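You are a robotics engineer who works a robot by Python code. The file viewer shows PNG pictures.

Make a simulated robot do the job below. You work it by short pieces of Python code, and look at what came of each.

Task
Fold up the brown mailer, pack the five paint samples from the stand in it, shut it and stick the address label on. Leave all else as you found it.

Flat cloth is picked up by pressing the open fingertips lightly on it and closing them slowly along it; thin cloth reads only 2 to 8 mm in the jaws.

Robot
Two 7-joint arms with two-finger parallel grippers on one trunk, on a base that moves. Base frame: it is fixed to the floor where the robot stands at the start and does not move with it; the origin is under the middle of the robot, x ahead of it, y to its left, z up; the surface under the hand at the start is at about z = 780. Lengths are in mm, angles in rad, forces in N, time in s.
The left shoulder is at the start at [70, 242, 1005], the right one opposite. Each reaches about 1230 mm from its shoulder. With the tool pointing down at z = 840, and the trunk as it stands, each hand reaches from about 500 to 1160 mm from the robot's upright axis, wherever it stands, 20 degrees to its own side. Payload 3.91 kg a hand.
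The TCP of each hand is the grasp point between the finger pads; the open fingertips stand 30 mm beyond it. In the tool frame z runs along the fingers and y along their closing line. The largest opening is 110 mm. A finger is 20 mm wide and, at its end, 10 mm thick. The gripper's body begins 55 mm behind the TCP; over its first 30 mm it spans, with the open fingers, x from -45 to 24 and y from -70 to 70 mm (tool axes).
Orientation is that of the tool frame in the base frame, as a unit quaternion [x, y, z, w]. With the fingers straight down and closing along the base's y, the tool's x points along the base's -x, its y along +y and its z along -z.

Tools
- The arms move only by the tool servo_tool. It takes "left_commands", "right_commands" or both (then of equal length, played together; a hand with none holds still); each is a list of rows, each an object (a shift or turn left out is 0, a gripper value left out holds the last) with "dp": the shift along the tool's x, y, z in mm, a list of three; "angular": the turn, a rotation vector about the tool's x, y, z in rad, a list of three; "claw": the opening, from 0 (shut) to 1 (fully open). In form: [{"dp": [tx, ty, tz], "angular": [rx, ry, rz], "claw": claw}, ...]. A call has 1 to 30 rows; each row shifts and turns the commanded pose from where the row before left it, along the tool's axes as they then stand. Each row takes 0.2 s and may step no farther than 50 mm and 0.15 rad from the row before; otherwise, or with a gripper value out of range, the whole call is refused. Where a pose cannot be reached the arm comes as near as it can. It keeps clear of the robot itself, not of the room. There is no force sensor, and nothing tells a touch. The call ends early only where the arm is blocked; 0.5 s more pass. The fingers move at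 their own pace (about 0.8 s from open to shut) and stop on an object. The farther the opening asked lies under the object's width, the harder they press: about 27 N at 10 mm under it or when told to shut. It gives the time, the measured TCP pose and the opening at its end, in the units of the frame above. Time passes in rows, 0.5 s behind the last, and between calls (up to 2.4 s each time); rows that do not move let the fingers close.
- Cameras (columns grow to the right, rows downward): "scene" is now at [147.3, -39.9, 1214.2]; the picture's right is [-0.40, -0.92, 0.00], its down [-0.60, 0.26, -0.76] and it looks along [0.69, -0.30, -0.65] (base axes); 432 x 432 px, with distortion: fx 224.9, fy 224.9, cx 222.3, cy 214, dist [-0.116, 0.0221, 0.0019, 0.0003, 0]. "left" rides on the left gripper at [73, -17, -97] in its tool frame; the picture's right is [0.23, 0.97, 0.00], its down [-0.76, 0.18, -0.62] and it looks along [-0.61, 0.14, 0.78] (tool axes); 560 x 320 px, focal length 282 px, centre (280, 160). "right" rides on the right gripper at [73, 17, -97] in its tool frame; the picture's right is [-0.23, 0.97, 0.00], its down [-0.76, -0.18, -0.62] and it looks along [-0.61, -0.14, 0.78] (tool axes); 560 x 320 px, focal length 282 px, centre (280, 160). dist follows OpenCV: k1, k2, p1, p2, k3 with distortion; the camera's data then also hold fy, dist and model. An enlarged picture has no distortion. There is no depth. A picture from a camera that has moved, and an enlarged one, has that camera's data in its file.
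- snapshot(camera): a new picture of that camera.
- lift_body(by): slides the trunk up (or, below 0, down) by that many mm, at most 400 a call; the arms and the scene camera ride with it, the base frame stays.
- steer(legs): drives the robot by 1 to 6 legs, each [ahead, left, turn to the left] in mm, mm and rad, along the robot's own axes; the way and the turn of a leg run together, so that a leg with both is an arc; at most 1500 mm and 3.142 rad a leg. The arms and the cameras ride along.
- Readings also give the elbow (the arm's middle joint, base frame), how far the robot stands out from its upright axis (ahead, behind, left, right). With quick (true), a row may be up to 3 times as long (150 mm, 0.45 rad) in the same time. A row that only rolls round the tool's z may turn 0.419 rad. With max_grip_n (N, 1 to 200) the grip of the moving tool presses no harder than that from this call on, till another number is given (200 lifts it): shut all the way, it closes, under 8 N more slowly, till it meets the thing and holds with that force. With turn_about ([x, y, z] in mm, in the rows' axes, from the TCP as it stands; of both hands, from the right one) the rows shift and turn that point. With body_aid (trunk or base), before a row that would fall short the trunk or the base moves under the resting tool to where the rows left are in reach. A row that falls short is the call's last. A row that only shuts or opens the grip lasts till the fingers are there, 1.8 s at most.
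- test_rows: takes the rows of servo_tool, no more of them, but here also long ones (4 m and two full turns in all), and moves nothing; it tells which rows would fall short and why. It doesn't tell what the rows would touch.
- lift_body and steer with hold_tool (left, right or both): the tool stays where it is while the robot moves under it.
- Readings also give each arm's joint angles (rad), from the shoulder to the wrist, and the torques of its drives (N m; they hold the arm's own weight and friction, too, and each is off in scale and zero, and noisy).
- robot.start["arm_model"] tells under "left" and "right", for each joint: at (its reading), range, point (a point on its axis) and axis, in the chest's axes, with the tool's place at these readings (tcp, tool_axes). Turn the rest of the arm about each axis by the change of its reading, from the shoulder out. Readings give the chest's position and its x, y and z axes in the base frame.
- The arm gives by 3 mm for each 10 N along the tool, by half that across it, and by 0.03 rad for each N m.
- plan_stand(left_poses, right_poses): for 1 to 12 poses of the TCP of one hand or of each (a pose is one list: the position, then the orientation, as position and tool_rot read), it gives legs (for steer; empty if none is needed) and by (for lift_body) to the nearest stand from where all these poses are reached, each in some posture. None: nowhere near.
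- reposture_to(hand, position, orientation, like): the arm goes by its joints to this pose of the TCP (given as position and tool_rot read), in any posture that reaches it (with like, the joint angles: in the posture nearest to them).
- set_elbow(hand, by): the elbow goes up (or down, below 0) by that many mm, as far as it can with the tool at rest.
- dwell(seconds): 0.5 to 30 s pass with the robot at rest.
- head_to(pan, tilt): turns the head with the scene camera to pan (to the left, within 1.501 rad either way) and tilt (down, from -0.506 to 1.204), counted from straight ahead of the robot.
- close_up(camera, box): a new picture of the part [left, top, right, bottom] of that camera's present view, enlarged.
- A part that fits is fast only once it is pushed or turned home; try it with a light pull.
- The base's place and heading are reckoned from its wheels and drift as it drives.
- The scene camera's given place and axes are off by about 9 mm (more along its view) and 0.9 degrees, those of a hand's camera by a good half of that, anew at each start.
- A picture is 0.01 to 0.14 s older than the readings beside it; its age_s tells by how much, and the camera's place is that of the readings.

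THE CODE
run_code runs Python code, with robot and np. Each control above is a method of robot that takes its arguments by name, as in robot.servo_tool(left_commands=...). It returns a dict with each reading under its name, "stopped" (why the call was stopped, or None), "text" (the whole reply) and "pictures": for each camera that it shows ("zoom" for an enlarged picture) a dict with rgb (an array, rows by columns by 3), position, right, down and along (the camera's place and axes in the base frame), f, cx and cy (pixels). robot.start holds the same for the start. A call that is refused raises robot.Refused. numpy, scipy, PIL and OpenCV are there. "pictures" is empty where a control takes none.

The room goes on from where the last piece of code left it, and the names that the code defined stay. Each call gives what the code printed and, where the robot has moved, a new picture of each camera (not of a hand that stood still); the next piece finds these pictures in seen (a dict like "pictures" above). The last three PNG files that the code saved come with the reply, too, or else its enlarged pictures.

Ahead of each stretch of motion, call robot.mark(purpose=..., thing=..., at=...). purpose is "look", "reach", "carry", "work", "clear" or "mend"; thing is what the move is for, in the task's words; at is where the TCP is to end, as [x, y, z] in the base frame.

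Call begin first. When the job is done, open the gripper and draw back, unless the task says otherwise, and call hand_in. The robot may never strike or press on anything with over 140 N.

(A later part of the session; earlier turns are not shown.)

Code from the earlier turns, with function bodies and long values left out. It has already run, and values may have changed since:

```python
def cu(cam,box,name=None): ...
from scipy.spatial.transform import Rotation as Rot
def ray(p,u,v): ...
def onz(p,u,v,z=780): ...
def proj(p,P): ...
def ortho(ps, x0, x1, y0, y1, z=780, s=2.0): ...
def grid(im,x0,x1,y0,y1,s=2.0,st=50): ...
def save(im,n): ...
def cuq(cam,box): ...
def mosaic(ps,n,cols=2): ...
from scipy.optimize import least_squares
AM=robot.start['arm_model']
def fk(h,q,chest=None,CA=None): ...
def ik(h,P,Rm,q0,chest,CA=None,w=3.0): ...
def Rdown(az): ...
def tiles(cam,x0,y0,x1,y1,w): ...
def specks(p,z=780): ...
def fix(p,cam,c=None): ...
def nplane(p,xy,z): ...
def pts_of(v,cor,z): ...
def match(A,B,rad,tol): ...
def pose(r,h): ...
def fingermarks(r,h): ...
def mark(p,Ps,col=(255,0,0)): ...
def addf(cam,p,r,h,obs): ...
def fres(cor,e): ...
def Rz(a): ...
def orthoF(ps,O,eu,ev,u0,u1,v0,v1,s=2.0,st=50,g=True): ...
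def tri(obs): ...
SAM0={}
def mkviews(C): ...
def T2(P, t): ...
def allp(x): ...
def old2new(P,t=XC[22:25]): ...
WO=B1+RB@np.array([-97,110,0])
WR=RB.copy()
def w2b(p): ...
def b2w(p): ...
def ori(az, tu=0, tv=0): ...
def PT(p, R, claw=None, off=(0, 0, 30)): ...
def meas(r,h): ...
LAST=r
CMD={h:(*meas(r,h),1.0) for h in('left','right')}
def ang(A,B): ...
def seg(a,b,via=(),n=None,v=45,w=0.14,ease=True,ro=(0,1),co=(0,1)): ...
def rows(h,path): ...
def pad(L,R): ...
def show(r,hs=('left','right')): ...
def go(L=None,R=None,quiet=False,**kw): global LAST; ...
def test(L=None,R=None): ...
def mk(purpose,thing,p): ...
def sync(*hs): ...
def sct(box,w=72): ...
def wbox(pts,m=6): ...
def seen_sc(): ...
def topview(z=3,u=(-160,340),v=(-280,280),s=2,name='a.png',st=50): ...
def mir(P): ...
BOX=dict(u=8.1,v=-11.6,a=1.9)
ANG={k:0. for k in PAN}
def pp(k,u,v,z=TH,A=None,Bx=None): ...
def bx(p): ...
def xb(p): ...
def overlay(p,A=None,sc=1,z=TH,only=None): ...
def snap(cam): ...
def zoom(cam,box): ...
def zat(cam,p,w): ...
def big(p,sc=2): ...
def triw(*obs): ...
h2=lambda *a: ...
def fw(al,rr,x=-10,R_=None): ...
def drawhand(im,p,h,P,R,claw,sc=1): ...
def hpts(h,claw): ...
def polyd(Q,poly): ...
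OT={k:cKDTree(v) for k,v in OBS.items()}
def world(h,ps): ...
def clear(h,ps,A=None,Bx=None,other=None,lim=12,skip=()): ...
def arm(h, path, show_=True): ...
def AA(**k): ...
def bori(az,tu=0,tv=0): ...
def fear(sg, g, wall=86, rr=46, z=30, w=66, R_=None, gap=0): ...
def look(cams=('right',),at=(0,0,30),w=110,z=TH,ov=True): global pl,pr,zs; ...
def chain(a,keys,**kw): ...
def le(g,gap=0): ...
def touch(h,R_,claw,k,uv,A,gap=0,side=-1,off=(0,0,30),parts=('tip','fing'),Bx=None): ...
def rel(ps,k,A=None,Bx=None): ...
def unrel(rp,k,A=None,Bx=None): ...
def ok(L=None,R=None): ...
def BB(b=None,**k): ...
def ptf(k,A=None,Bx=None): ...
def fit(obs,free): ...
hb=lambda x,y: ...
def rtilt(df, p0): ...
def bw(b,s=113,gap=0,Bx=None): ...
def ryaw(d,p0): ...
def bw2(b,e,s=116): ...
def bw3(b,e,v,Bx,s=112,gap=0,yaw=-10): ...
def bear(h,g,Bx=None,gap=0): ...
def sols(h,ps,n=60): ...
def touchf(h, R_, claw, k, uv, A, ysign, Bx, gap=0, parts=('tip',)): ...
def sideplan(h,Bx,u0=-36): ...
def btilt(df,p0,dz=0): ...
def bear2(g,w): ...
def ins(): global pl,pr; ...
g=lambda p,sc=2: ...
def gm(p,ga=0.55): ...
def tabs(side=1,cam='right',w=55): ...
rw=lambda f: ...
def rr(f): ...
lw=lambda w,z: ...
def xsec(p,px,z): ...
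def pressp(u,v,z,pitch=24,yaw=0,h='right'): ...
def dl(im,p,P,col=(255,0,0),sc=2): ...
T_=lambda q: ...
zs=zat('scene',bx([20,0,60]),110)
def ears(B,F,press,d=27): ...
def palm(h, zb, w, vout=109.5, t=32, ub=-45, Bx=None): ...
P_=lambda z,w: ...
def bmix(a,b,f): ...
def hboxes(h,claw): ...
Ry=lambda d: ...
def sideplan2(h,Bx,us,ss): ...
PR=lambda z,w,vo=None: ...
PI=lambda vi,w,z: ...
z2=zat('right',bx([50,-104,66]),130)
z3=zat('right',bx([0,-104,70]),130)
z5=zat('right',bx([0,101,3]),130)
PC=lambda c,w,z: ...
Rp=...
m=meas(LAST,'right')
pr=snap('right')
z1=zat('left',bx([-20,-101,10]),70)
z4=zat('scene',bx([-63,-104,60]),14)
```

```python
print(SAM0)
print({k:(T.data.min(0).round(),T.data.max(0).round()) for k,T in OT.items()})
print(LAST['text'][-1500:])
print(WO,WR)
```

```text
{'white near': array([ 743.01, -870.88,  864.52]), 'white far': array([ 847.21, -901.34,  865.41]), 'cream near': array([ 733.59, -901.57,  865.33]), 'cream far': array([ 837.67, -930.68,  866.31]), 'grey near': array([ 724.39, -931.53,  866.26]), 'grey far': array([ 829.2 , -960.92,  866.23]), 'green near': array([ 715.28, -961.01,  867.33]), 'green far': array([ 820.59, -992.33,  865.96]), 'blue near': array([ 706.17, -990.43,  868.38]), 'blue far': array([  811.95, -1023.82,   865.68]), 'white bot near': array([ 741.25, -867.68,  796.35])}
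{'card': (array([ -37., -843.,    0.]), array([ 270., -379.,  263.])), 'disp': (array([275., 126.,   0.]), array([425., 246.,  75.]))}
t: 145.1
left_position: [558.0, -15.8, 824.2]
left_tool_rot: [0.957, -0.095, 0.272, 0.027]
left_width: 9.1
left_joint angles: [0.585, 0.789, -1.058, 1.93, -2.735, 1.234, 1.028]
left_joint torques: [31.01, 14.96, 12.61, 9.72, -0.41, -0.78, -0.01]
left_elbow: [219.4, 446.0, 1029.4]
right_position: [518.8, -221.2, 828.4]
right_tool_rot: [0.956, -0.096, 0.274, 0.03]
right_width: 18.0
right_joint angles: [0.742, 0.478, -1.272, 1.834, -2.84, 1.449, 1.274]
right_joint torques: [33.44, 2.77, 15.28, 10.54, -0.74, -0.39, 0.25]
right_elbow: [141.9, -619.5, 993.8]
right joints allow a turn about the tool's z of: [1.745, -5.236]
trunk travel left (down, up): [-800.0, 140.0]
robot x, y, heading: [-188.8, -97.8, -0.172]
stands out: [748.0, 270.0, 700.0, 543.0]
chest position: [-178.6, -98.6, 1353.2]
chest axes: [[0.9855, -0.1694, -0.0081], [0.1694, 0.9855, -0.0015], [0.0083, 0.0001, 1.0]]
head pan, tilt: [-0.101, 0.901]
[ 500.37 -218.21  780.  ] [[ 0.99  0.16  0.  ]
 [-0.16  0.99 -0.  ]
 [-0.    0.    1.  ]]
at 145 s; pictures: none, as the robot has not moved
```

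```python
SW={k:b2w(old2new(v)) for k,v in SAM0.items()}
for k,v in SW.items(): print(k,v.round(1))
NAMES=['white','cream','grey','green','blue']
for n in NAMES:
    d=SW[n+' far']-SW[n+' near']; print(n,np.linalg.norm(d).round(1),np.degrees(np.arctan2(d[1],d[0])).round(1))
C=OT['card'].data; print('card top',C[C[:,2]>255][[0,-1]].round(),'bottom',C[C[:,2]<3].min(0).round(),C[C[:,2]<3].max(0).round())
for h in('left','right'): print(h,np.array(AM[h]['range']).round(2).tolist())
ch=np.array(LAST['chest position']); CA=LAST['chest axes']
for h in('left','right'): print(h,[b2w(x).round().tolist() for x in fk(h,np.array(LAST[h+'_joint angles']),ch,CA)[2]])
print(b2w(ch))
s=snap('scene'); save(big(s),'a.png')
```

```text
white near [ 344.7 -605.3   84.5]
white far [ 452.4 -618.4   85.4]
cream near [ 340.4 -637.1   85.3]
cream far [ 447.8 -648.9   86.3]
grey near [ 336.1 -668.1   86.3]
grey far [ 444.3 -680.1   86.2]
green near [ 331.9 -698.7   87.3]
green far [ 440.9 -712.5   86. ]
blue near [ 327.7 -729.2   88.4]
blue far [ 437.5 -745.    85.7]
white bot near [ 342.4 -602.4   16.3]
white 108.6 -7.0
cream 108.1 -6.3
grey 108.9 -6.3
green 109.9 -7.2
blue 111.0 -8.2
card top [[ 105. -392.  263.]
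 [ 232. -792.  263.]] bottom [ -37. -843.    0.] [ 270. -379.    0.]
left [[-1.15, 2.97], [-0.4, 2.57], [-2.57, 2.57], [0.03, 2.51], [-2.86, 2.86], [-2.01, 2.01], [-3.0, 3.0]]
right [[-1.15, 2.97], [-0.4, 2.57], [-2.57, 2.57], [0.03, 2.51], [-2.86, 2.86], [-2.01, 2.01], [-3.0, 3.0]]
left [[-627.0, 165.0, 573.0], [-627.0, 251.0, 573.0], [-563.0, 366.0, 477.0], [-386.0, 610.0, 245.0], [-273.0, 494.0, 218.0], [-83.0, 213.0, 212.0], [-53.0, 212.0, 165.0]]
right [[-629.0, -147.0, 575.0], [-629.0, -234.0, 575.0], [-533.0, -309.0, 469.0], [-287.0, -454.0, 217.0], [-205.0, -313.0, 200.0], [-88.0, 5.0, 216.0], [-59.0, 4.0, 169.0]]
[-689.39    6.89  573.2 ]
at 145 s; pictures: a.png
```

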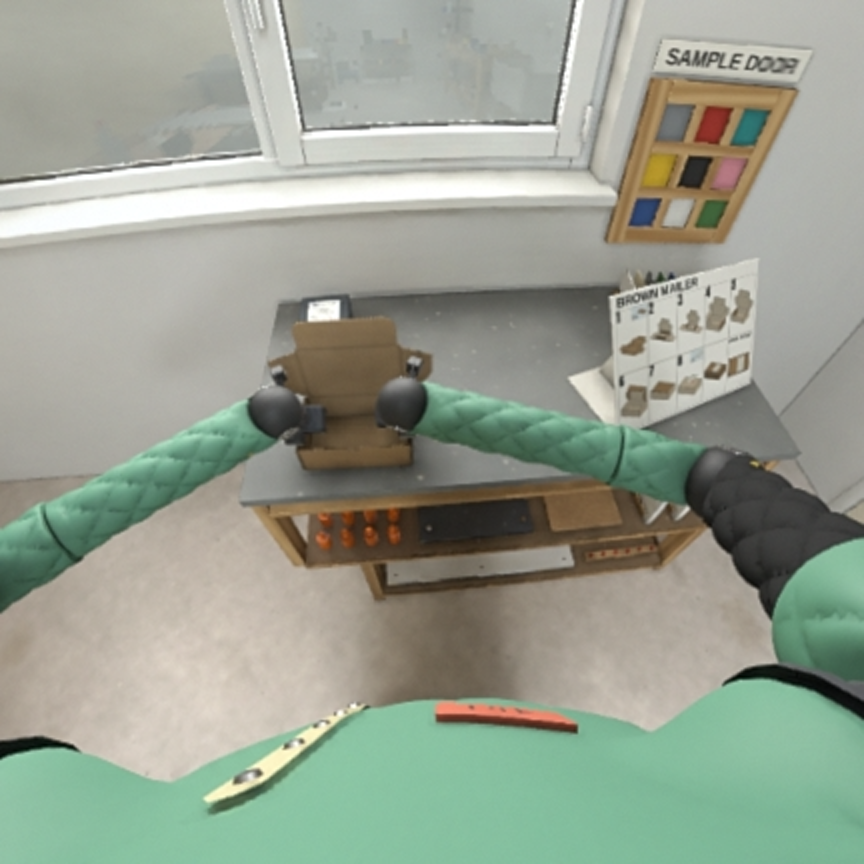

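```python
def pickR(az,s=0,cam=180):  # fingers down, closing along the samples' normal
    return Rz(np.radians(az))@ori(cam)
def pick(n,off=-32,dz=-22,cam=180,w=24,tilt=0):
    a,b=SW[n+' near'],SW[n+' far']; d=np.array([np.cos(np.radians(-7)),np.sin(np.radians(-7)),0])
    c=(a+b)/2; c[2]=86; R_=Rz(np.radians(-7))@ori(cam,tilt,0)
    return PT(c+d*off+[0,0,dz],R_,w/110)
ch0=np.array(LAST['chest position']); CA0=np.array(LAST['chest axes'])
def stand(du,dv,dz,dh=0):
    Q=Rz(np.radians(dh)); return ch0+WR@[du,dv,0]+[0,0,dz],(Q@CA0.T).T
def cardclr(pts):
    S=np.array([b2w(x) for x in np.linspace(pts[3],pts[5],25)]); return (OT['card'].query(S)[0]-np.linspace(70,45,25)).min()
def scan(h,ps,ch,CA,n=25):
    lo,hi=np.array(AM[h]['range']).T; rng=np.random.default_rng(1); out=[]
    for i in range(n):
        q,e=ik(h,w2b(ps[0]),WR@ps[1],lo+(hi-lo)*rng.random(7),ch,CA,w=0.3)
        if e<1:
            pts=fk(h,q,ch,CA)[2]; out.append((b2w(pts[3])[2],cardclr(pts),q))
    out.sort(key=lambda t:t[0]); return out
print({k:v for k,v in robot.start.items() if k in('stands out',)})
q=np.array(LAST['right_joint angles']); pts=fk('right',q,ch0,CA0)[2]; print('upper',np.linalg.norm(pts[3]-pts[1]),'fore',np.linalg.norm(pts[5]-pts[3]))
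for du,dv,dz in[(150,-250,0),(150,-250,100),(150,-350,100),(200,-250,130),(200,-350,130),(100,-350,60),(150,-450,100)]:
    ch,CA=stand(du,dv,dz)
    for n in('white','blue'):
        o=scan('right',pick(n,cam=0),ch,CA,14)
        print((du,dv,dz),n,[(round(a),round(b)) for a,b,_ in o][::2],o[0][2][3].round(2) if o else None)
```

```text
{'stands out': [712.0, 270.0, 637.0, 833.0]}
upper 542.0338365458105 fore 500.5554431763665
(150, -250, 0) white [(226, -54), (325, -13), (495, 84), (519, 53), (590, 109)] 1.19
(150, -250, 0) blue [(224, -52), (455, 14), (496, 25), (536, 34), (586, 73)] 1.15
(150, -250, 100) white [(313, -21), (499, 45), (543, 61), (584, 76), (604, 110), (635, 93)] 1.04
(150, -250, 100) blue [(313, -22), (492, 55), (539, 35), (580, 45), (595, 73), (629, 58)] 0.99
(150, -350, 100) white [(315, -20), (369, -1), (546, 64), (585, 100), (607, 105), (640, 95)] 1.07
(150, -350, 100) blue [(304, -26), (504, 27), (548, 37), (587, 47), (613, 73), (641, 60)] 1.08
(200, -250, 130) white [(312, -22), (402, 11), (537, 103), (586, 77), (649, 124)] 1.17
(200, -250, 130) blue [(308, -24), (523, 70), (569, 42), (605, 51), (643, 82)] 1.12
(200, -350, 130) white [(317, -19), (397, 9), (576, 76), (610, 87), (653, 121)] 1.2
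(200, -350, 130) blue [(304, -25), (411, 24), (541, 69), (590, 48), (656, 81)] 1.21
(100, -350, 60) white [(313, -21), (388, 15), (511, 70), (527, 56), (557, 85), (603, 82)] 0.93
(100, -350, 60) blue [(303, -25), (469, 18), (514, 29), (557, 39), (582, 62)] 0.95
(150, -450, 100) white [(316, -21), (364, -3), (544, 65), (586, 79), (634, 105), (638, 95)] 1.06
(150, -450, 100) blue [(305, -25), (373, -7), (553, 39), (585, 66), (620, 70), (647, 61)] 1.13
at 145 s; pictures: none, as the robot has not moved
```

```python
BOX.update(u=5.8,v=104.7,a=-2.1); ANG.update(B=85,F=86,L=-1,Sl=88,Il=92,Sr=90,Ir=90,Fer=90,Ber=90,Fel=90,Bel=90)
SOFF=-15; LOFF=20; GD=22   # right grip offset, left grip offset, right grip depth
def hand_over(zh,uc=5,vc=0,az=0):
    c=bx([uc,vc,zh]); Q=Rz(np.radians(BOX['a']+az))
    RR=Q@np.array([[0,1,0],[0,0,1],[1,0,0]],float).T   # x=+v, y=+z, z=+u
    pr_=PT(c+Q@[-37.5+GD,SOFF,0],RR,0.)
    pl_=PT(c+Q@[0,LOFF,-3-2],Q@ori(-90),90/110)
    return pr_,pl_
def simq(h,path,q,ch,CA):
    out=[]
    for p,R_,_ in path:
        q,e=ik(h,w2b(p),WR@R_,q,ch,CA); pts=fk(h,q,ch,CA)[2]; out.append((q,e,np.array([b2w(x) for x in pts]),cardclr(pts)))
    return out
def rep(h,o):
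    lo,hi=np.array(AM[h]['range']).T; Q=np.array([x[0] for x in o]); mg=np.minimum(Q-lo,hi-Q).min(0)
    print(h,'err %.1f'%max(x[1] for x in o),'card %.0f'%min(x[3] for x in o),'margins',mg.round(2),'q end',Q[-1].round(2),'elb end',o[-1][2][3].round())
def tohand(n,H):
    p0=pick(n,SOFF,-GD,0,0); up=(p0[0]+[0,0,88],p0[1],0.); Hb=(H[0]-H[1][:,2]*45,H[1],0.)
    return seg(p0,up,n=3,ease=False)+seg(up,Hb,via=[up[0]+[0,60,70],np.array([200,-260,260]),Hb[0]+[-20,-170,20]],v=49,w=0.148,ro=(0.15,1))+seg(Hb,H,n=2,ease=False)
for st in[(150,-250,130),(150,-300,130),(120,-330,130),(170,-230,130)]:
    ch,CA=stand(*st)
    o=scan('right',pick('blue',SOFF,-GD,0),ch,CA,40)
    o=[x for x in o if x[2][5]>0 and x[2][4]<0 and x[2][2]<0]
    print(st,[(round(a),round(b)) for a,b,_ in o])
    if not o: continue
    q=min(o,key=lambda t:abs(t[0]-590))[2]; print('q pick',q.round(2))
    for zh in(130,200):
        H,HL=hand_over(zh); P=tohand('blue',H); rep('right',simq('right',P,q,ch,CA))
print(len(P))
```

```text
(150, -250, 130) [(331, -17), (393, 2), (536, 42), (541, 44), (558, 49), (582, 55), (599, 60), (620, 67)]
q pick [ 1.35  0.6  -2.19  0.85 -1.17  0.9   0.28]
right err 62.2 card 78 margins [1.23 0.   0.   0.62 0.   0.   1.34] q end [ 1.2  -0.4  -2.39  1.47 -2.86  1.93  0.86] elb end [ -34. -253.  501.]
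right err 51.3 card 78 margins [1.21 0.   0.05 0.58 0.   0.   1.35] q end [ 1.29 -0.4  -2.34  1.58 -2.86  2.    0.83] elb end [ -16. -251.  546.]
(150, -300, 130) [(318, -20), (391, 1), (526, 39), (547, 45), (563, 49), (588, 56), (610, 62), (630, 68)]
q pick [ 1.36  0.57 -2.2   0.91 -1.21  0.89  0.38]
right err 84.8 card 79 margins [1.24 0.   0.03 0.68 0.   0.   1.34] q end [ 1.18 -0.4  -2.31  1.43 -2.86  1.85  0.77] elb end [ -38. -301.  494.]
right err 72.2 card 79 margins [1.22 0.   0.07 0.64 0.   0.   1.35] q end [ 1.26 -0.4  -2.26  1.53 -2.86  1.92  0.74] elb end [ -21. -299.  535.]
(120, -330, 130) [(342, -12), (391, 1), (535, 41), (547, 45), (550, 46), (577, 53), (590, 57), (611, 63)]
q pick [ 1.39  0.45 -2.34  0.79 -1.01  0.87  0.31]
right err 94.2 card 80 margins [1.17 0.   0.   0.77 0.   0.01 1.33] q end [ 1.18 -0.4  -2.27  1.37 -2.86  1.74  0.71] elb end [ -67. -330.  497.]
right err 80.9 card 80 margins [1.14 0.   0.   0.73 0.   0.   1.32] q end [ 1.27 -0.4  -2.22  1.47 -2.86  1.82  0.69] elb end [ -51. -329.  538.]
(170, -230, 130) [(318, -21), (395, 2), (525, 39), (548, 46), (565, 50), (589, 57), (610, 63), (631, 70)]
q pick [ 1.35  0.65 -2.18  0.91 -1.21  0.89  0.3 ]
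right err 57.9 card 79 margins [1.25 0.   0.   0.56 0.   0.   1.35] q end [ 1.19 -0.4  -2.42  1.51 -2.86  1.99  0.89] elb end [ -14. -233.  498.]
right err 51.8 card 79 margins [1.24 0.   0.06 0.52 0.   0.   1.36] q end [ 1.31 -0.4  -2.37  1.63 -2.86  2.01  0.87] elb end [   6. -232.  552.]
27
at 145 s; pictures: none, as the robot has not moved
```

```python
def hand_over(c,al,be):
    c=np.array(c,float); al_,be_=np.radians([al,be])
    z=np.array([np.cos(al_)*np.cos(be_),np.sin(al_)*np.cos(be_),-np.sin(be_)]); x=np.array([np.sin(al_),-np.cos(al_),0]); y=np.cross(z,x)
    RR=np.stack([x,y,z],1); RL=np.stack([x,np.cross(y,x),y],1)
    return PT(c+z*(-37.5+GD)+x*SOFF,RR,0.),PT(c+x*LOFF+y*5,RL,92/110)
def place(k,uc=5,vc=0,dz=0,claw=0.):
    return PT(bx([uc,vc-LOFF,3+6*k+1+dz-(2 if k else 0)]),bori(-90),claw)
def tohand(n,H):
    p0=pick(n,SOFF,-GD,0,0); up=(p0[0]+[0,0,85],p0[1],0.)
    return seg(p0,up,n=3,ease=False)+seg(up,H,via=[up[0]+[0,40,70],(up[0]+H[0])/2+[40,40,50]],v=49,w=0.148,ro=(0.15,1))
def tobox(k,HL):
    pl_=place(k); top=(pl_[0]+[0,0,90],pl_[1],0.)
    return seg((HL[0],HL[1],0.),top,via=[top[0]+[-25,-60,90]],v=49,w=0.148,ro=(0,0.9))+seg(top,pl_,n=3,ease=False)
for st in[(150,-250,130),(170,-200,130)]:
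    ch,CA=stand(*st)
    o=[x for x in scan('right',pick('blue',SOFF,-GD,0),ch,CA,40) if x[2][5]>0 and x[2][4]<0 and x[2][2]<0]
    q=min(o,key=lambda t:abs(t[0]-585))[2]; print(st,'q pick',q.round(2))
    ql=simq('left',[place(0)],np.array(LAST['left_joint angles']),ch,CA)[0][0]; print('left place',ql.round(2))
    for c,al,be in[((40,-220,240),90,45),((40,-220,240),60,45),((0,-180,220),60,40),((100,-230,300),75,50)]:
        H,HL=hand_over(c,al,be); P=tohand('blue',H); PL=tobox(0,HL); print(c,al,be,len(P),len(PL))
        rep('right',simq('right',P,q,ch,CA)); rep('left',simq('left',PL[::-1]+[HL],ql,ch,CA))
        print('   ',clear('right',H,ANG,BOX,other=HL),clear('left',HL,ANG,BOX))
```

```text
(150, -250, 130) q pick [ 1.35  0.6  -2.19  0.85 -1.17  0.9   0.28]
left place [ 0.65  1.   -1.39  1.85 -2.24  1.15 -0.65]
(40, -220, 240) 90 45 18 19
right err 0.1 card 77 margins [1.31 1.03 0.3  0.44 1.16 1.05 1.72] q end [ 1.52  0.69 -2.16  2.07 -1.7   0.28  1.28] elb end [ -48. -809.  665.]
left err 0.0 card 307 margins [1.76 1.16 1.18 0.46 0.62 0.67 2.09] q end [ 0.61  0.75 -1.02  2.   -1.8   1.    0.92] elb end [-221.  346.  371.]
    {'hand': ('tip/tip', 15)} {}
(40, -220, 240) 60 45 18 15
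right err 0.1 card 77 margins [1.27 1.03 0.29 0.3  0.19 1.05 0.64] q end [ 1.17  0.77 -1.81  2.21 -2.67  0.7   2.37] elb end [-104. -837.  537.]
left err 0.0 card 277 margins [1.8  1.07 1.18 0.46 0.62 0.58 2.35] q end [ 0.74  0.66 -1.1   1.84 -1.49  1.29  0.39] elb end [-162.  306.  384.]
    {'hand': ('tip/tip', 15)} {}
(0, -180, 220) 60 40 19 15
right err 0.1 card 77 margins [1.29 1.03 0.29 0.28 0.   1.05 0.61] q end [ 0.96  0.73 -1.7   2.23 -2.86  0.74  2.39] elb end [-135. -821.  457.]
left err 0.0 card 299 margins [1.8  1.16 1.18 0.46 0.62 0.6  2.35] q end [ 0.7   0.76 -1.12  1.94 -1.57  1.27  0.42] elb end [-193.  345.  394.]
    {'hand': ('tip/tip', 15)} {}
(100, -230, 300) 75 50 18 17
right err 0.1 card 77 margins [1.25 1.03 0.3  0.41 0.86 1.05 1.17] q end [ 1.58  0.71 -2.06  2.1  -2.01  0.46  1.83] elb end [ -50. -815.  694.]
left err 0.0 card 321 margins [1.8  1.07 1.18 0.46 0.62 0.61 2.35] q end [ 0.77  0.67 -1.02  1.83 -1.46  1.16  0.58] elb end [-154.  310.  397.]
    {'hand': ('tip/tip', 15)} {}
(170, -200, 130) q pick [ 1.34  0.66 -2.17  0.86 -1.17  0.9   0.23]
left place [ 0.67  0.95 -1.44  1.89 -2.29  1.19 -0.55]
(40, -220, 240) 90 45 18 19
right err 0.0 card 78 margins [1.32 1.09 0.31 0.39 1.23 1.05 1.86] q end [ 1.52  0.81 -2.17  2.13 -1.64  0.29  1.15] elb end [ -67. -806.  664.]
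left err 0.0 card 307 margins [1.73 1.07 1.13 0.42 0.57 0.64 2.  ] q end [ 0.58  0.67 -1.02  2.03 -1.91  1.03  1.01] elb end [-195.  360.  342.]
    {'hand': ('tip/tip', 15)} {}
(40, -220, 240) 60 45 18 15
right err 0.1 card 78 margins [1.28 1.09 0.31 0.24 0.19 1.05 0.69] q end [ 1.14  0.89 -1.81  2.27 -2.67  0.66  2.31] elb end [-128. -832.  545.]
left err 0.0 card 277 margins [1.82 1.   1.13 0.42 0.57 0.57 2.45] q end [ 0.72  0.6  -1.11  1.86 -1.56  1.28  0.47] elb end [-134.  324.  364.]
    {'hand': ('tip/tip', 15)} {}
(0, -180, 220) 60 40 19 15
right err 0.1 card 78 margins [1.3  1.09 0.3  0.22 0.   1.05 0.66] q end [ 0.9   0.85 -1.66  2.29 -2.86  0.7   2.33] elb end [-161. -817.  464.]
left err 0.0 card 299 margins [1.82 1.08 1.13 0.42 0.57 0.59 2.45] q end [ 0.69  0.68 -1.13  1.96 -1.65  1.27  0.51] elb end [-163.  364.  372.]
    {'hand': ('tip/tip', 15)} {}
(100, -230, 300) 75 50 18 17
right err 0.1 card 78 margins [1.26 1.09 0.31 0.35 0.89 1.04 1.27] q end [ 1.58  0.82 -2.07  2.16 -1.97  0.46  1.73] elb end [ -71. -811.  691.]
left err 0.0 card 321 margins [1.82 1.01 1.13 0.42 0.57 0.6  2.34] q end [ 0.75  0.6  -1.03  1.85 -1.54  1.15  0.66] elb end [-125.  329.  376.]
    {'hand': ('tip/tip', 15)} {}
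at 145 s; pictures: none, as the robot has not moved
```

```python
HC=(40,-215,245); H,HL=hand_over(HC,88,42)
D=np.array([160,-250,130.])
Lready=(HL[0]-HL[1][:,2]*55,HL[1],92/110)
Lpre=(Lready[0]-D,Lready[1],92/110)
l0=CMD['left']; r0=CMD['right']
lo_=(l0[0],l0[1],20/110); lu=(l0[0]+[-10,0,75],l0[1],20/110)
Lp=[lo_,lo_]+seg(lo_,lu,n=3,ease=False)+seg(lu,Lpre,via=[lu[0]+[-30,0,50]],v=45,w=0.145,co=(0.2,1))
Rpre=(r0[0]+[-10,-40,150],r0[1],24/110); ru=(r0[0]+[-8,0,75],r0[1],r0[2])
Rp=[r0,r0]+seg(r0,ru,n=3,ease=False)+seg(ru,Rpre,n=5)
Lq,Rq=pad(Lp,Rp)
for a,b in zip(Lq,Rq): print((a[0]+a[1][:,2]*30).round(),clear('left',a,ANG,BOX,other=b,skip=('Fel','Bel')),clear('right',b,ANG,BOX,skip=('Fer','Ber')))
arm('left',Lp); arm('right',Rp)
for f in np.linspace(0,1,6):
    d=D*[f,f,1]; a=(Lpre[0]+d,Lpre[1],Lpre[2]); b=(Rpre[0]+d,Rpre[1],Rpre[2]); print(f,clear('left',a,ANG,BOX,lim=40),clear('right',b,ANG,BOX,lim=40))
print(ok(Lp,Rp))
```

```text
[ 39. 210.  19.] {'base': ('tip', 10.6), 'Ol': ('block', 2.7), 'Sl': ('block', 2.1), 'Il': ('block', 2.1)} {'Or': ('fing', 4.5), 'Sr': ('fing', 3.8), 'Ir': ('tip', 3.8)}
[ 39. 210.  19.] {'base': ('tip', 10.6), 'Ol': ('block', 2.7), 'Sl': ('block', 2.1), 'Il': ('block', 2.1)} {'Or': ('fing', 4.5), 'Sr': ('fing', 3.8), 'Ir': ('tip', 3.8)}
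[ 36. 210.  44.] {'Ol': ('fing', 6.4), 'Sl': ('tip', 4.0), 'Il': ('tip', 4.0)} {'Or': ('tip', 4.6), 'Sr': ('tip', 3.7), 'Ir': ('tip', 3.7)}
[ 33. 210.  69.] {'Ol': ('tip', 6.3), 'Sl': ('tip', 4.1), 'Il': ('tip', 4.1)} {'Or': ('tip', 4.7), 'Sr': ('tip', 3.6), 'Ir': ('tip', 3.6)}
[ 29. 210.  94.] {} {}
[ 22. 207. 103.] {} {}
[  5. 196. 117.] {} {}
[-16. 175. 129.] {} {}
[-37. 151. 138.] {} {}
[-57. 125. 143.] {} {}
[-76.  99. 148.] {} {}
[-91.  78. 151.] {} {}
[-99.  68. 152.] {} {}
left q [ 0.54  0.78 -0.86  2.08 -1.78  1.18  0.9 ] elbow [-394.  608.  238.] card clearance 589 ik err 0.0
right q [ 0.84  0.56 -1.16  2.03 -2.67  1.62  1.23] elbow [-266. -497.  271.] card clearance 226 ik err 0.0
0.0 {} {}
0.2 {} {}
0.4 {} {}
0.6000000000000001 {} {}
0.8 {} {}
1.0 {} {}
13 rows: every row is in reach
True
at 145 s; pictures: scene
```

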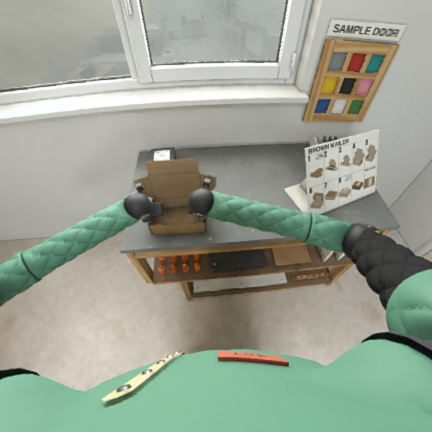

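```python
mk('clear','mailer',Lp[-1])
go(L=Lp,R=Rp)
look(('right','left'),at=(20,0,60),w=110,ov=False)
```

```text
left tip [-101.6   66.3  152.4] err [-2.7 -1.4  0.2] rot err [ 0.1  0.  -0. ] w 92.3 q [0.539, 0.789, -0.855, 2.101, -1.784, 1.169, 0.909] elb [-398.  609.  243.]
right tip [ 26.  -40.9 172.8] err [ 0.8  0.8 -1. ] rot err [-0.3 -0.   0.1] w 24.3 q [0.843, 0.562, -1.168, 2.047, -2.677, 1.642, 1.239] elb [-266. -502.  269.]
at 149 s; pictures: scene, right, left, a.png, b.png
```

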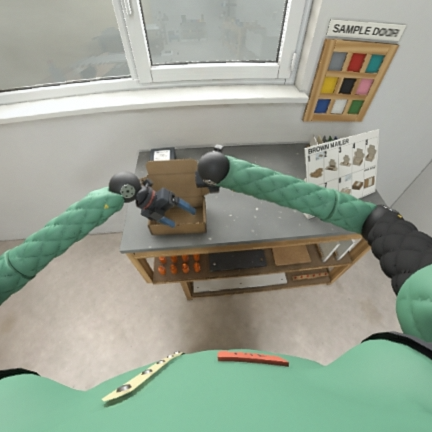

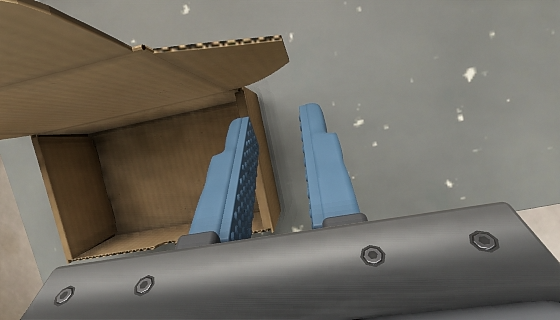

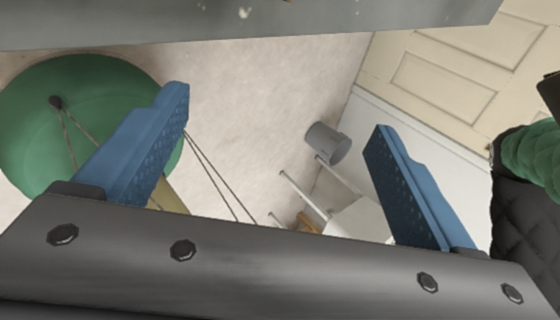

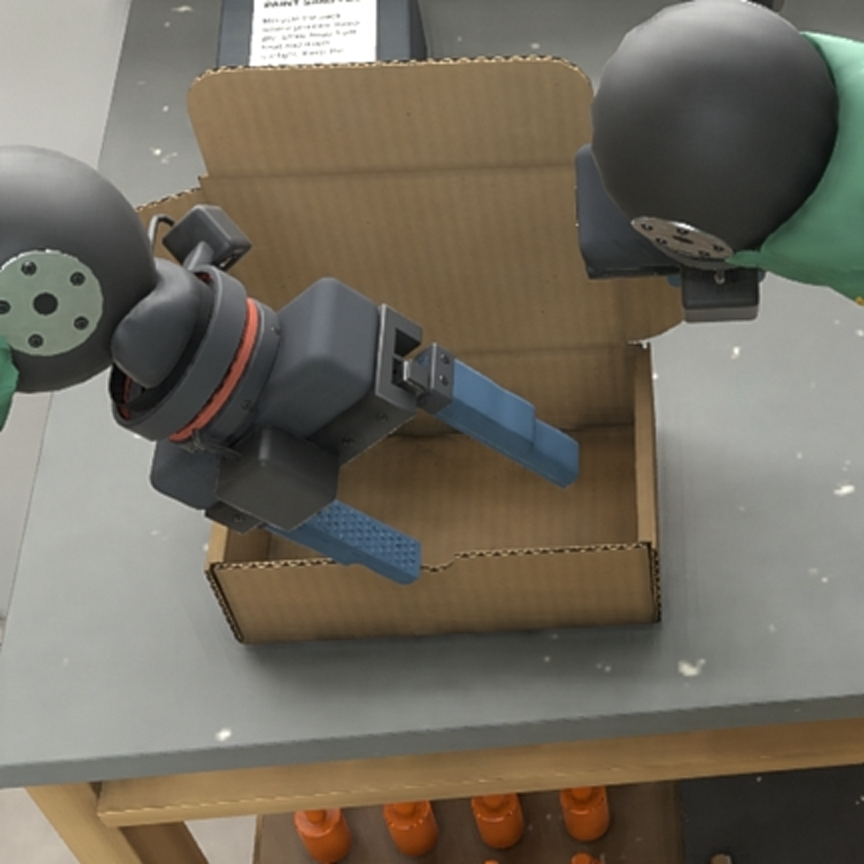

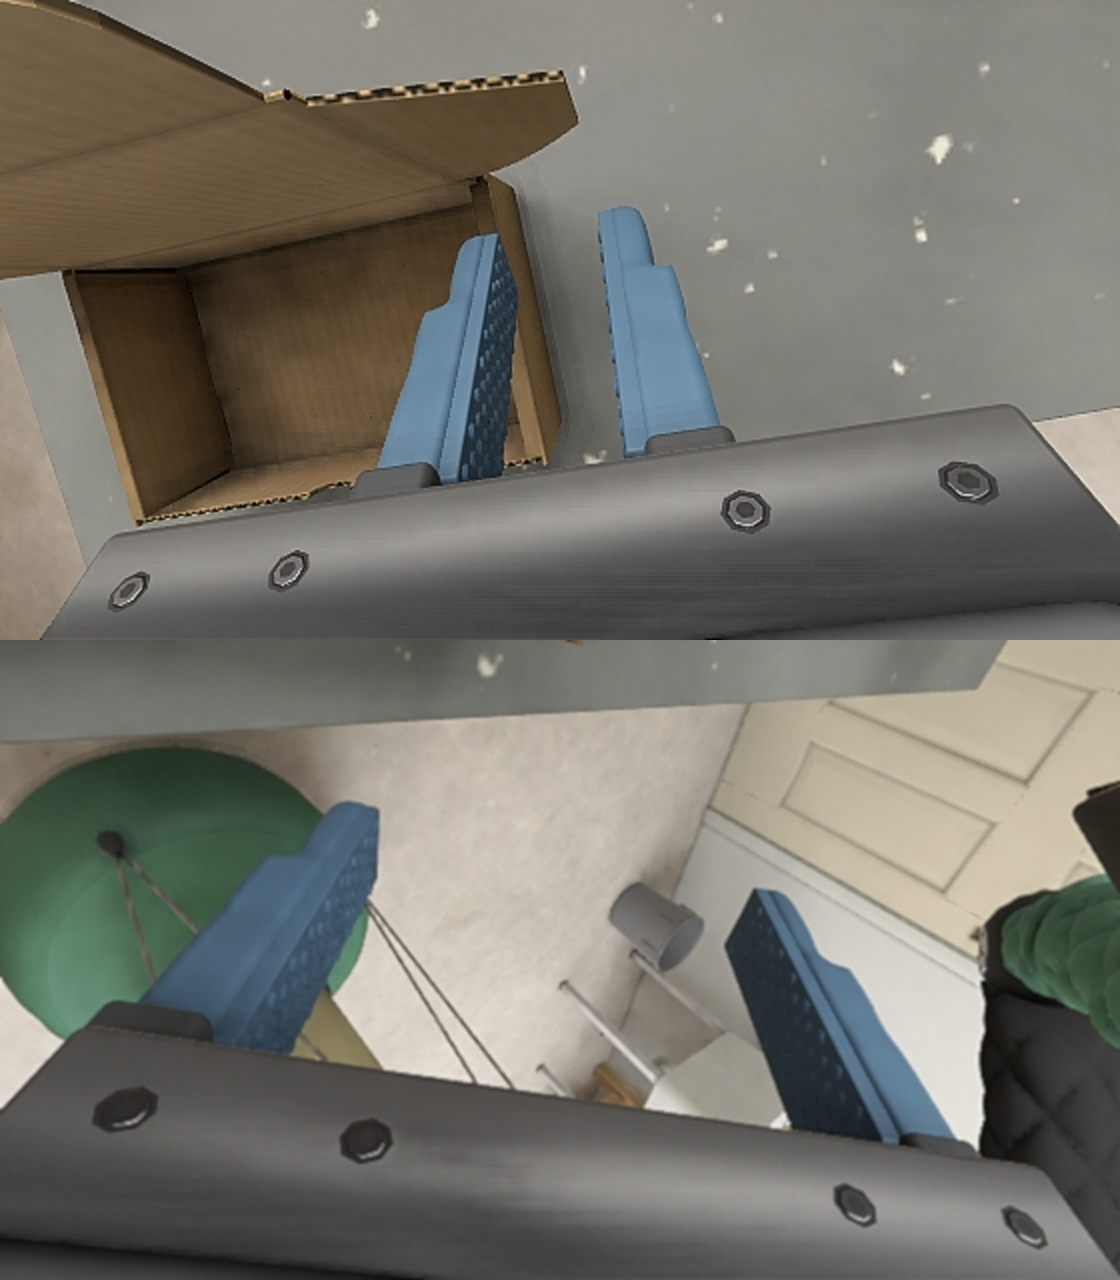

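```python
z5=zat('right',bx([0,101,3]),110); save(big({'rgb':gm(z5,0.5)}),'c.png')
obs=[(zs,'F',(-134,105,1.5),h2(215,567)),(zs,'F',(-134,-105,1.5),h2(649,546)),(zs,'F',(-66.5,105,0),h2(243,641)),(zs,'F',(-66.5,-105,0),h2(656,621)),(zs,'L',(262,97,3),h2(197,178)),(zs,'B',(133,-105,1.5),h2(646,343)),
(pr,'F',(-134,105,1.5),h2(143,522)),(pr,'F',(-134,-105,1.5),h2(541,461)),(pr,'Dr',(236,-155.5,1.5),h2(564,74)),(pr,'L',(262,-97,1.5),h2(288,95)),(pr,'B',(133,105,1.5),h2(70,272))]
fit(obs,['u','v','a','F','B','L'])
robot.mark(purpose='reach',thing='paint samples',at=[float(x) for x in w2b(Rpre[0]+D)])
LAST=robot.lift_body(by=130); print(LAST['stopped'])
hd=LAST['robot x, y, heading'][2]; d=Rz(hd).T@WR@[160,-250,0]; print(d)
if not LAST['stopped']:
    LAST=robot.steer(legs=[[float(d[0]),float(d[1]),0.]]); print(LAST['stopped'],LAST['robot x, y, heading'])
sync('left','right'); show(LAST); print(b2w(np.array(LAST['chest position'])))
```

```text
{'u': 9.1, 'v': 105.3, 'a': -2.0, 'F': 88.3, 'B': 91.5, 'L': -3.0} res [-0.9  1.7 -2.3  1.2  1.6  0.8 -2.7 -0.1  0.6  2.8 -3.9  2.7  2.2 -1.6 -0.4 -1.6  0.6 -2.5  2.3 -0.4  2.7 -2.5]
None
[ 161.9  -248.77    0.  ]
None [-68.5, -368.6, -0.165]
left tip [  63.  -180.4  281.8] err [0. 0. 0.] rot err [0. 0. 0.] w 92.3 q [0.548, 0.794, -0.864, 2.103, -1.78, 1.164, 0.913] elb [-237.  365.  375.]
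right tip [ 189.1 -289.3  301.7] err [0. 0. 0.] rot err [0. 0. 0.] w 24.3 q [0.85, 0.565, -1.175, 2.049, -2.672, 1.641, 1.244] elb [-106. -747.  400.]
[-523.95 -240.67  702.5 ]
at 153 s; pictures: scene, right, left, c.png
```

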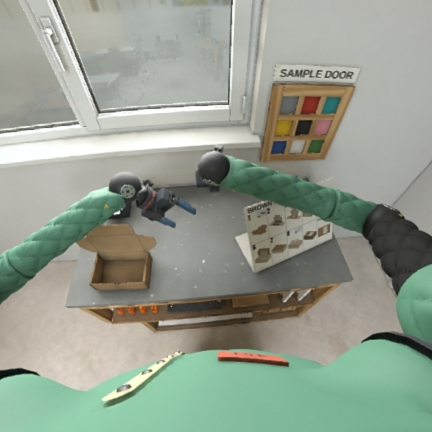

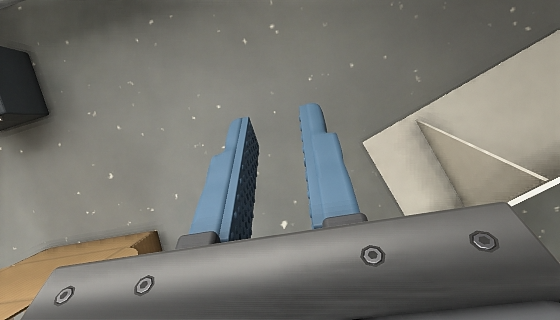

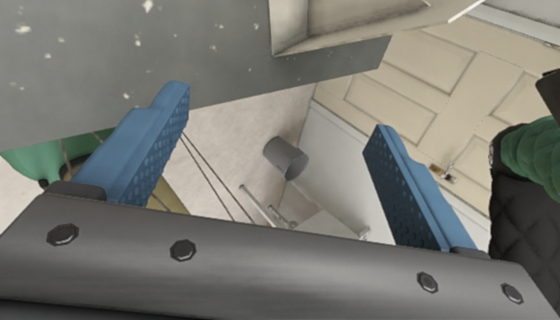

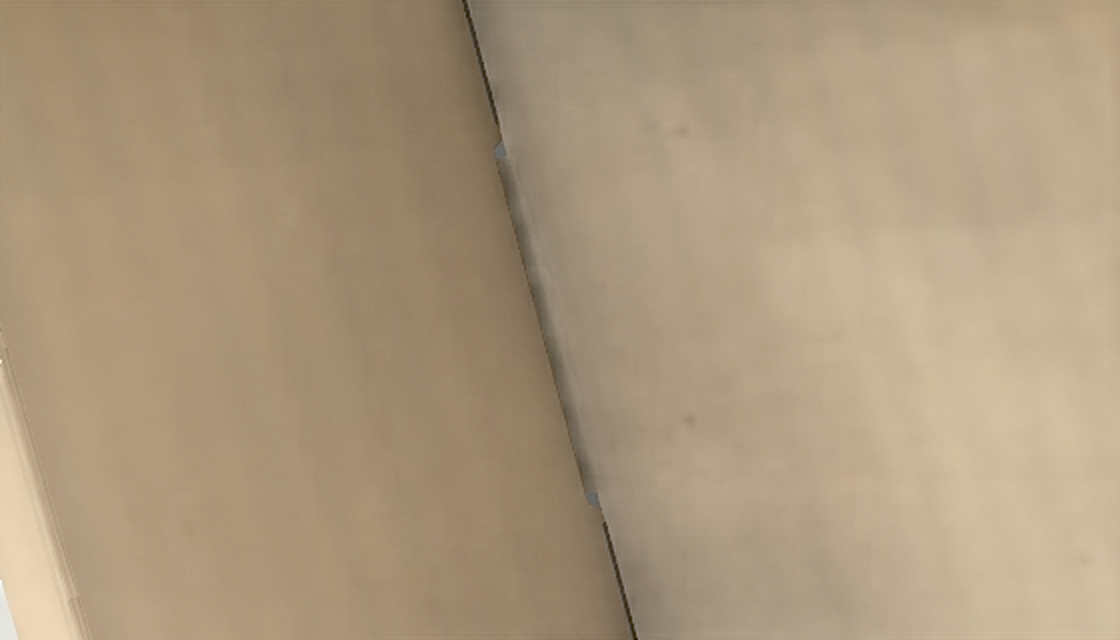

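```python
zs=zat('scene',bx([20,0,70]),110); save(overlay(zs,sc=2),'a.png')
zc=zat('scene',[200,-600,150],130); im=big(zc)
dl(im,zc,[[-37,-442,0],[105,-392,263],[232,-792,263]])
for n in NAMES: dl(im,zc,[SW[n+' near'],SW[n+' far']],(255,255,0))
save(im,'b.png')
```

```text
at 153 s; pictures: a.png, b.png
```

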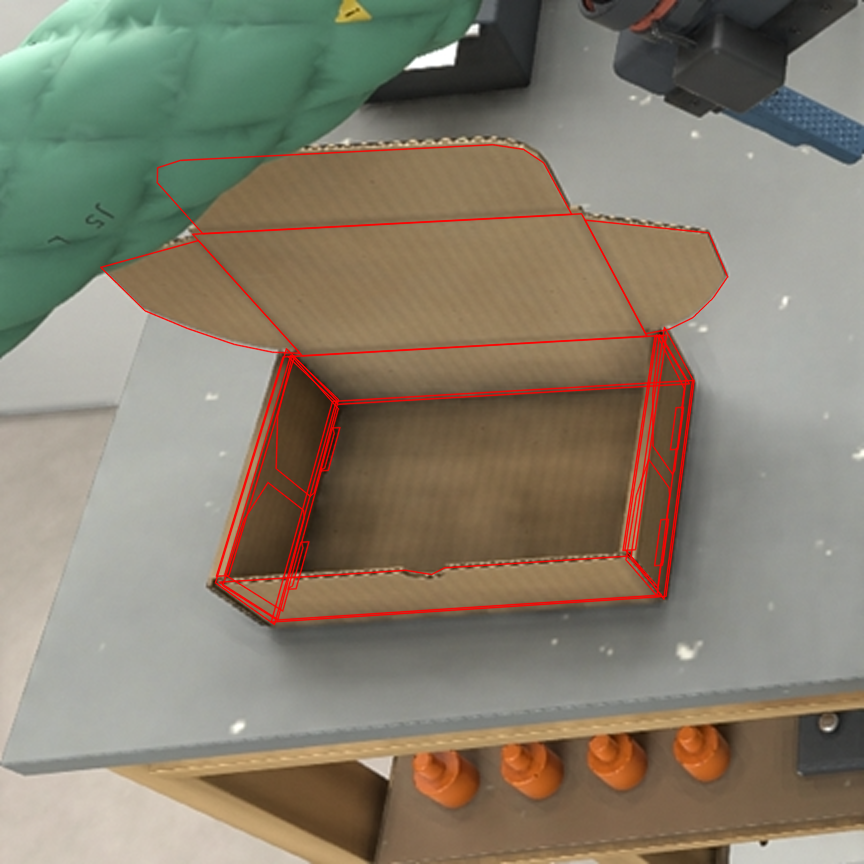

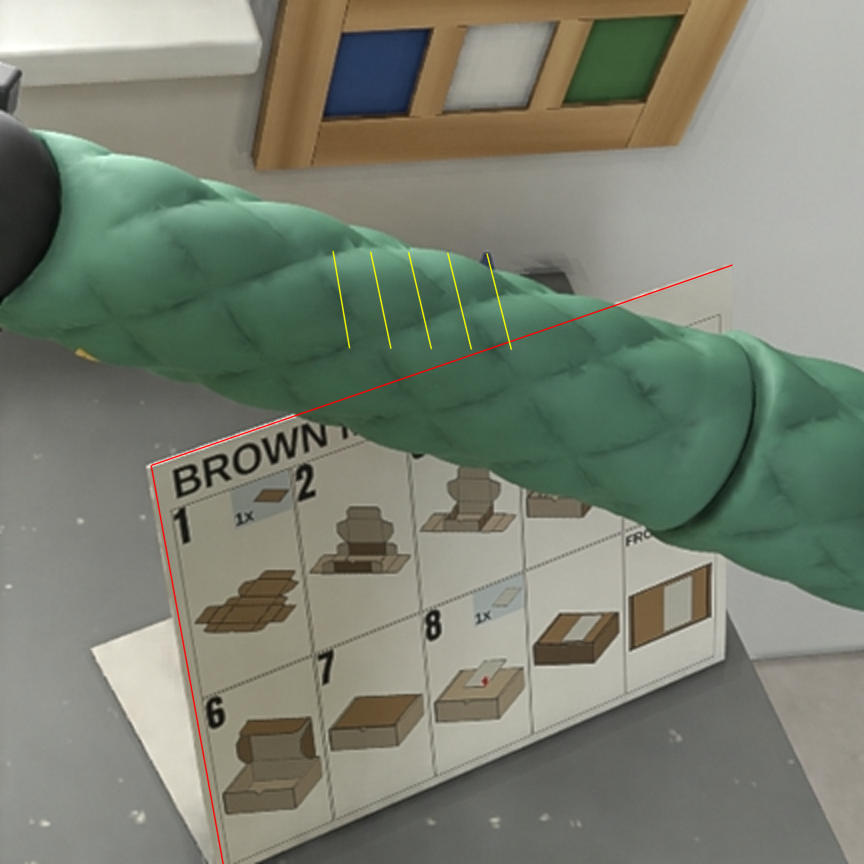

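```python
ch=np.array(LAST['chest position']); CA=LAST['chest axes']
def swivel(h,q,ps,ez):
    lo,hi=np.array(AM[h]['range']).T; P=w2b(ps[0]); Rm=WR@ps[1]; z0=b2w(fk(h,q,ch,CA)[2][3])[2]
    for zt in np.linspace(z0,ez,8)[1:]:
        q0=q.copy()
        def f(x):
            t,R,pts=fk(h,x,ch,CA); return np.r_[t-P,200*Rot.from_matrix(R@Rm.T).as_rotvec(),0.5*(b2w(pts[3])[2]-zt),1*(x-q0)]
        q=least_squares(f,np.clip(q,lo+1e-3,hi-1e-3),bounds=(lo,hi)).x
    return q
qr=np.array(LAST['right_joint angles'])
SOFF=-32; LOFF=5
for ez in(550,620,680):
    q=swivel('right',qr,CMD['right'],ez); print(ez,q.round(2))
    for n in('white','blue'):
        p0=pick(n,SOFF,-GD,0); hv=(p0[0]+[0,0,70],p0[1],p0[2])
        P=seg(CMD['right'],hv,via=[hv[0]+[0,80,130]],v=48)+seg(hv,p0,n=3); rep('right',simq('right',P,q,ch,CA))
zb=zoom('scene',[252,140,288,176]); save(big({'rgb':gm(zb,0.8)}),'a.png')
zb2=zoom('scene',[228,60,372,204]); save(big(zb2),'b.png')
```

```text
550 [ 1.23  0.62 -1.62  2.03 -2.49  1.44  1.53]
right err 0.0 card 43 margins [1.72 1.03 0.95 0.5  0.41 0.59 1.5 ] q end [ 1.09  0.63 -1.55  1.04 -1.78  1.15  0.57] elb end [ -57. -772.  493.]
right err 0.0 card 27 margins [1.72 1.05 0.95 0.49 0.4  0.59 1.49] q end [ 1.09  0.74 -1.55  0.99 -1.71  1.12  0.4 ] elb end [ -89. -820.  507.]
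620 [ 1.41  0.6  -1.82  2.03 -2.42  1.34  1.65]
right err 0.0 card 56 margins [1.54 1.02 0.74 0.5  0.47 0.69 1.38] q end [ 1.19  0.62 -1.76  1.04 -1.64  1.06  0.58] elb end [ -39. -769.  528.]
right err 0.0 card 35 margins [1.53 1.03 0.74 0.49 0.46 0.69 1.38] q end [ 1.19  0.73 -1.78  0.99 -1.56  1.03  0.4 ] elb end [ -71. -817.  539.]
680 [ 1.55  0.56 -1.99  2.03 -2.38  1.25  1.76]
right err 0.0 card 66 margins [1.4  0.98 0.57 0.5  0.51 0.79 1.28] q end [ 1.27  0.6  -1.93  1.04 -1.52  0.99  0.59] elb end [ -25. -762.  555.]
right err 0.0 card 41 margins [1.38 0.98 0.54 0.49 0.5  0.78 1.27] q end [ 1.27  0.71 -1.95  0.99 -1.44  0.97  0.4 ] elb end [ -57. -811.  564.]
at 153 s; pictures: a.png, b.png
```

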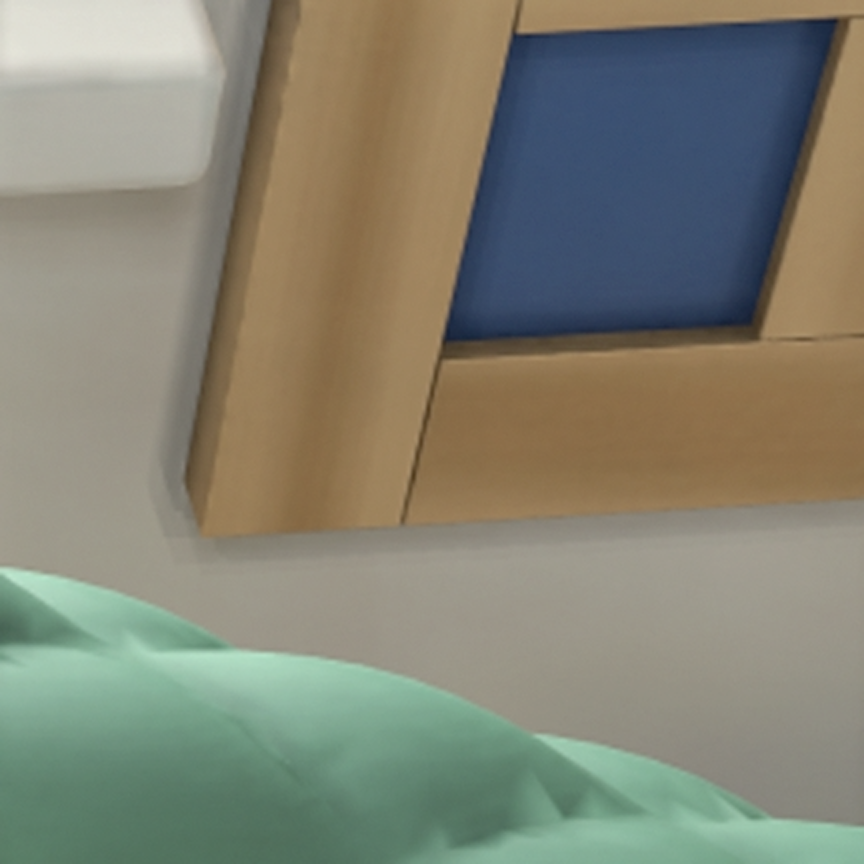

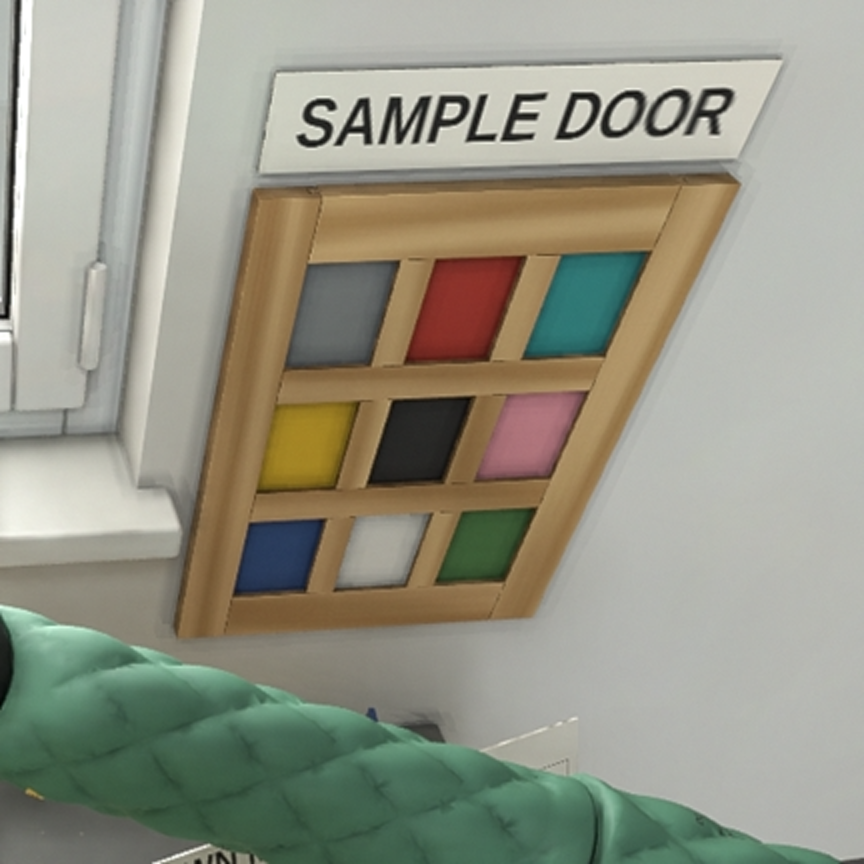

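```python
def onu(p,px,u):
    o,d=ray(p,*px); o=b2w(o); d=WR.T@d; return (o+d*(u-o[0])/d[0]).round(1)
print('table back right',b2w(onz(zc,*h2(565,272))).round())
for uw in(505,515,525):
    a=onu(zb,h2(186,487),uw); print(uw,'back corner',a,[onu(zb,h2(203,536),uw-t) for t in(15,20,25,30)])
print('tri board corner',triw((zb,*h2(203,536)),(s,*h2(607,241))) if True else None)
print('sill',[onu(zb,h2(205,178),u) for u in(480,500)],onu(zb2,h2(168,489),515),[onu(zb2,h2(181,520),u) for u in(470,480,490)])
```

```text
table back right [ 495. -860.    0.]
505 back corner [ 505.  -551.4  145.8] [array([ 490. , -552.3,  144.4]), array([ 485. , -550.6,  148.6]), array([ 480. , -548.9,  152.9]), array([ 475. , -547.2,  157.2])]
515 back corner [ 515.  -554.8  137.4] [array([ 500. , -555.8,  135.8]), array([ 495. , -554. ,  140.1]), array([ 490. , -552.3,  144.4]), array([ 485. , -550.6,  148.6])]
525 back corner [ 525.  -558.1  129. ] [array([ 510. , -559.2,  127.2]), array([ 505. , -557.5,  131.5]), array([ 500. , -555.8,  135.8]), array([ 495. , -554. ,  140.1])]
tri board corner (array([ 462.23, -542.91,  168.06]), [0.1, 0.1])
sill [array([ 480. , -535. ,  246.8]), array([ 500. , -541.6,  231.8])] [ 515.  -527.3  290.4] [array([ 470. , -529.2,  290.1]), array([ 480. , -532.5,  283. ]), array([ 490. , -535.7,  275.9])]
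at 153 s; pictures: none, as the robot has not moved
```

```python
SOFF=-36; LOFF=0
robot.mark(purpose='reach',thing='white paint sample',at=[float(x) for x in w2b(pick('white',SOFF,-GD,0)[0])])
LAST=robot.set_elbow(hand='right',by=280); print(LAST['stopped'],LAST['text'][:300]); show(LAST)
zc=zat('scene',[380,-675,60],50); im=big(zc)
for n in NAMES: dl(im,zc,[SW[n+' near'],SW[n+' far']],(255,0,0))
save(im,'b.png'); save(big({'rgb':gm(zc,0.8)}),'a.png')
```

```text
None t: 156.1
left_position: [536.4, -385.7, 1085.1]
left_tool_rot: [0.929, -0.092, -0.036, 0.357]
left_width: 92.3
left_joint angles: [0.548, 0.796, -0.864, 2.105, -1.782, 1.164, 0.915]
left_joint torques: [31.0, 14.48, 13.13, 10.67, 0.18, -0.82, -0.04]
left_elbow: [327.8, 183.4, 1156.1]
right_position:
left tip [  62.2 -179.4  282.8] err [-0.9  1.   1. ] rot err [-0.1 -0.1  0.2] w 92.3 q [0.548, 0.796, -0.864, 2.105, -1.782, 1.164, 0.915] elb [-236.  368.  376.]
right tip [ 188.7 -287.9  301.7] err [-0.4  1.4 -0.1] rot err [ 0.  -0.1 -0. ] w 24.3 q [1.536, 0.567, -1.965, 2.053, -2.393, 1.278, 1.754] elb [   7. -749.  672.]
at 156 s; pictures: scene, b.png, a.png
```

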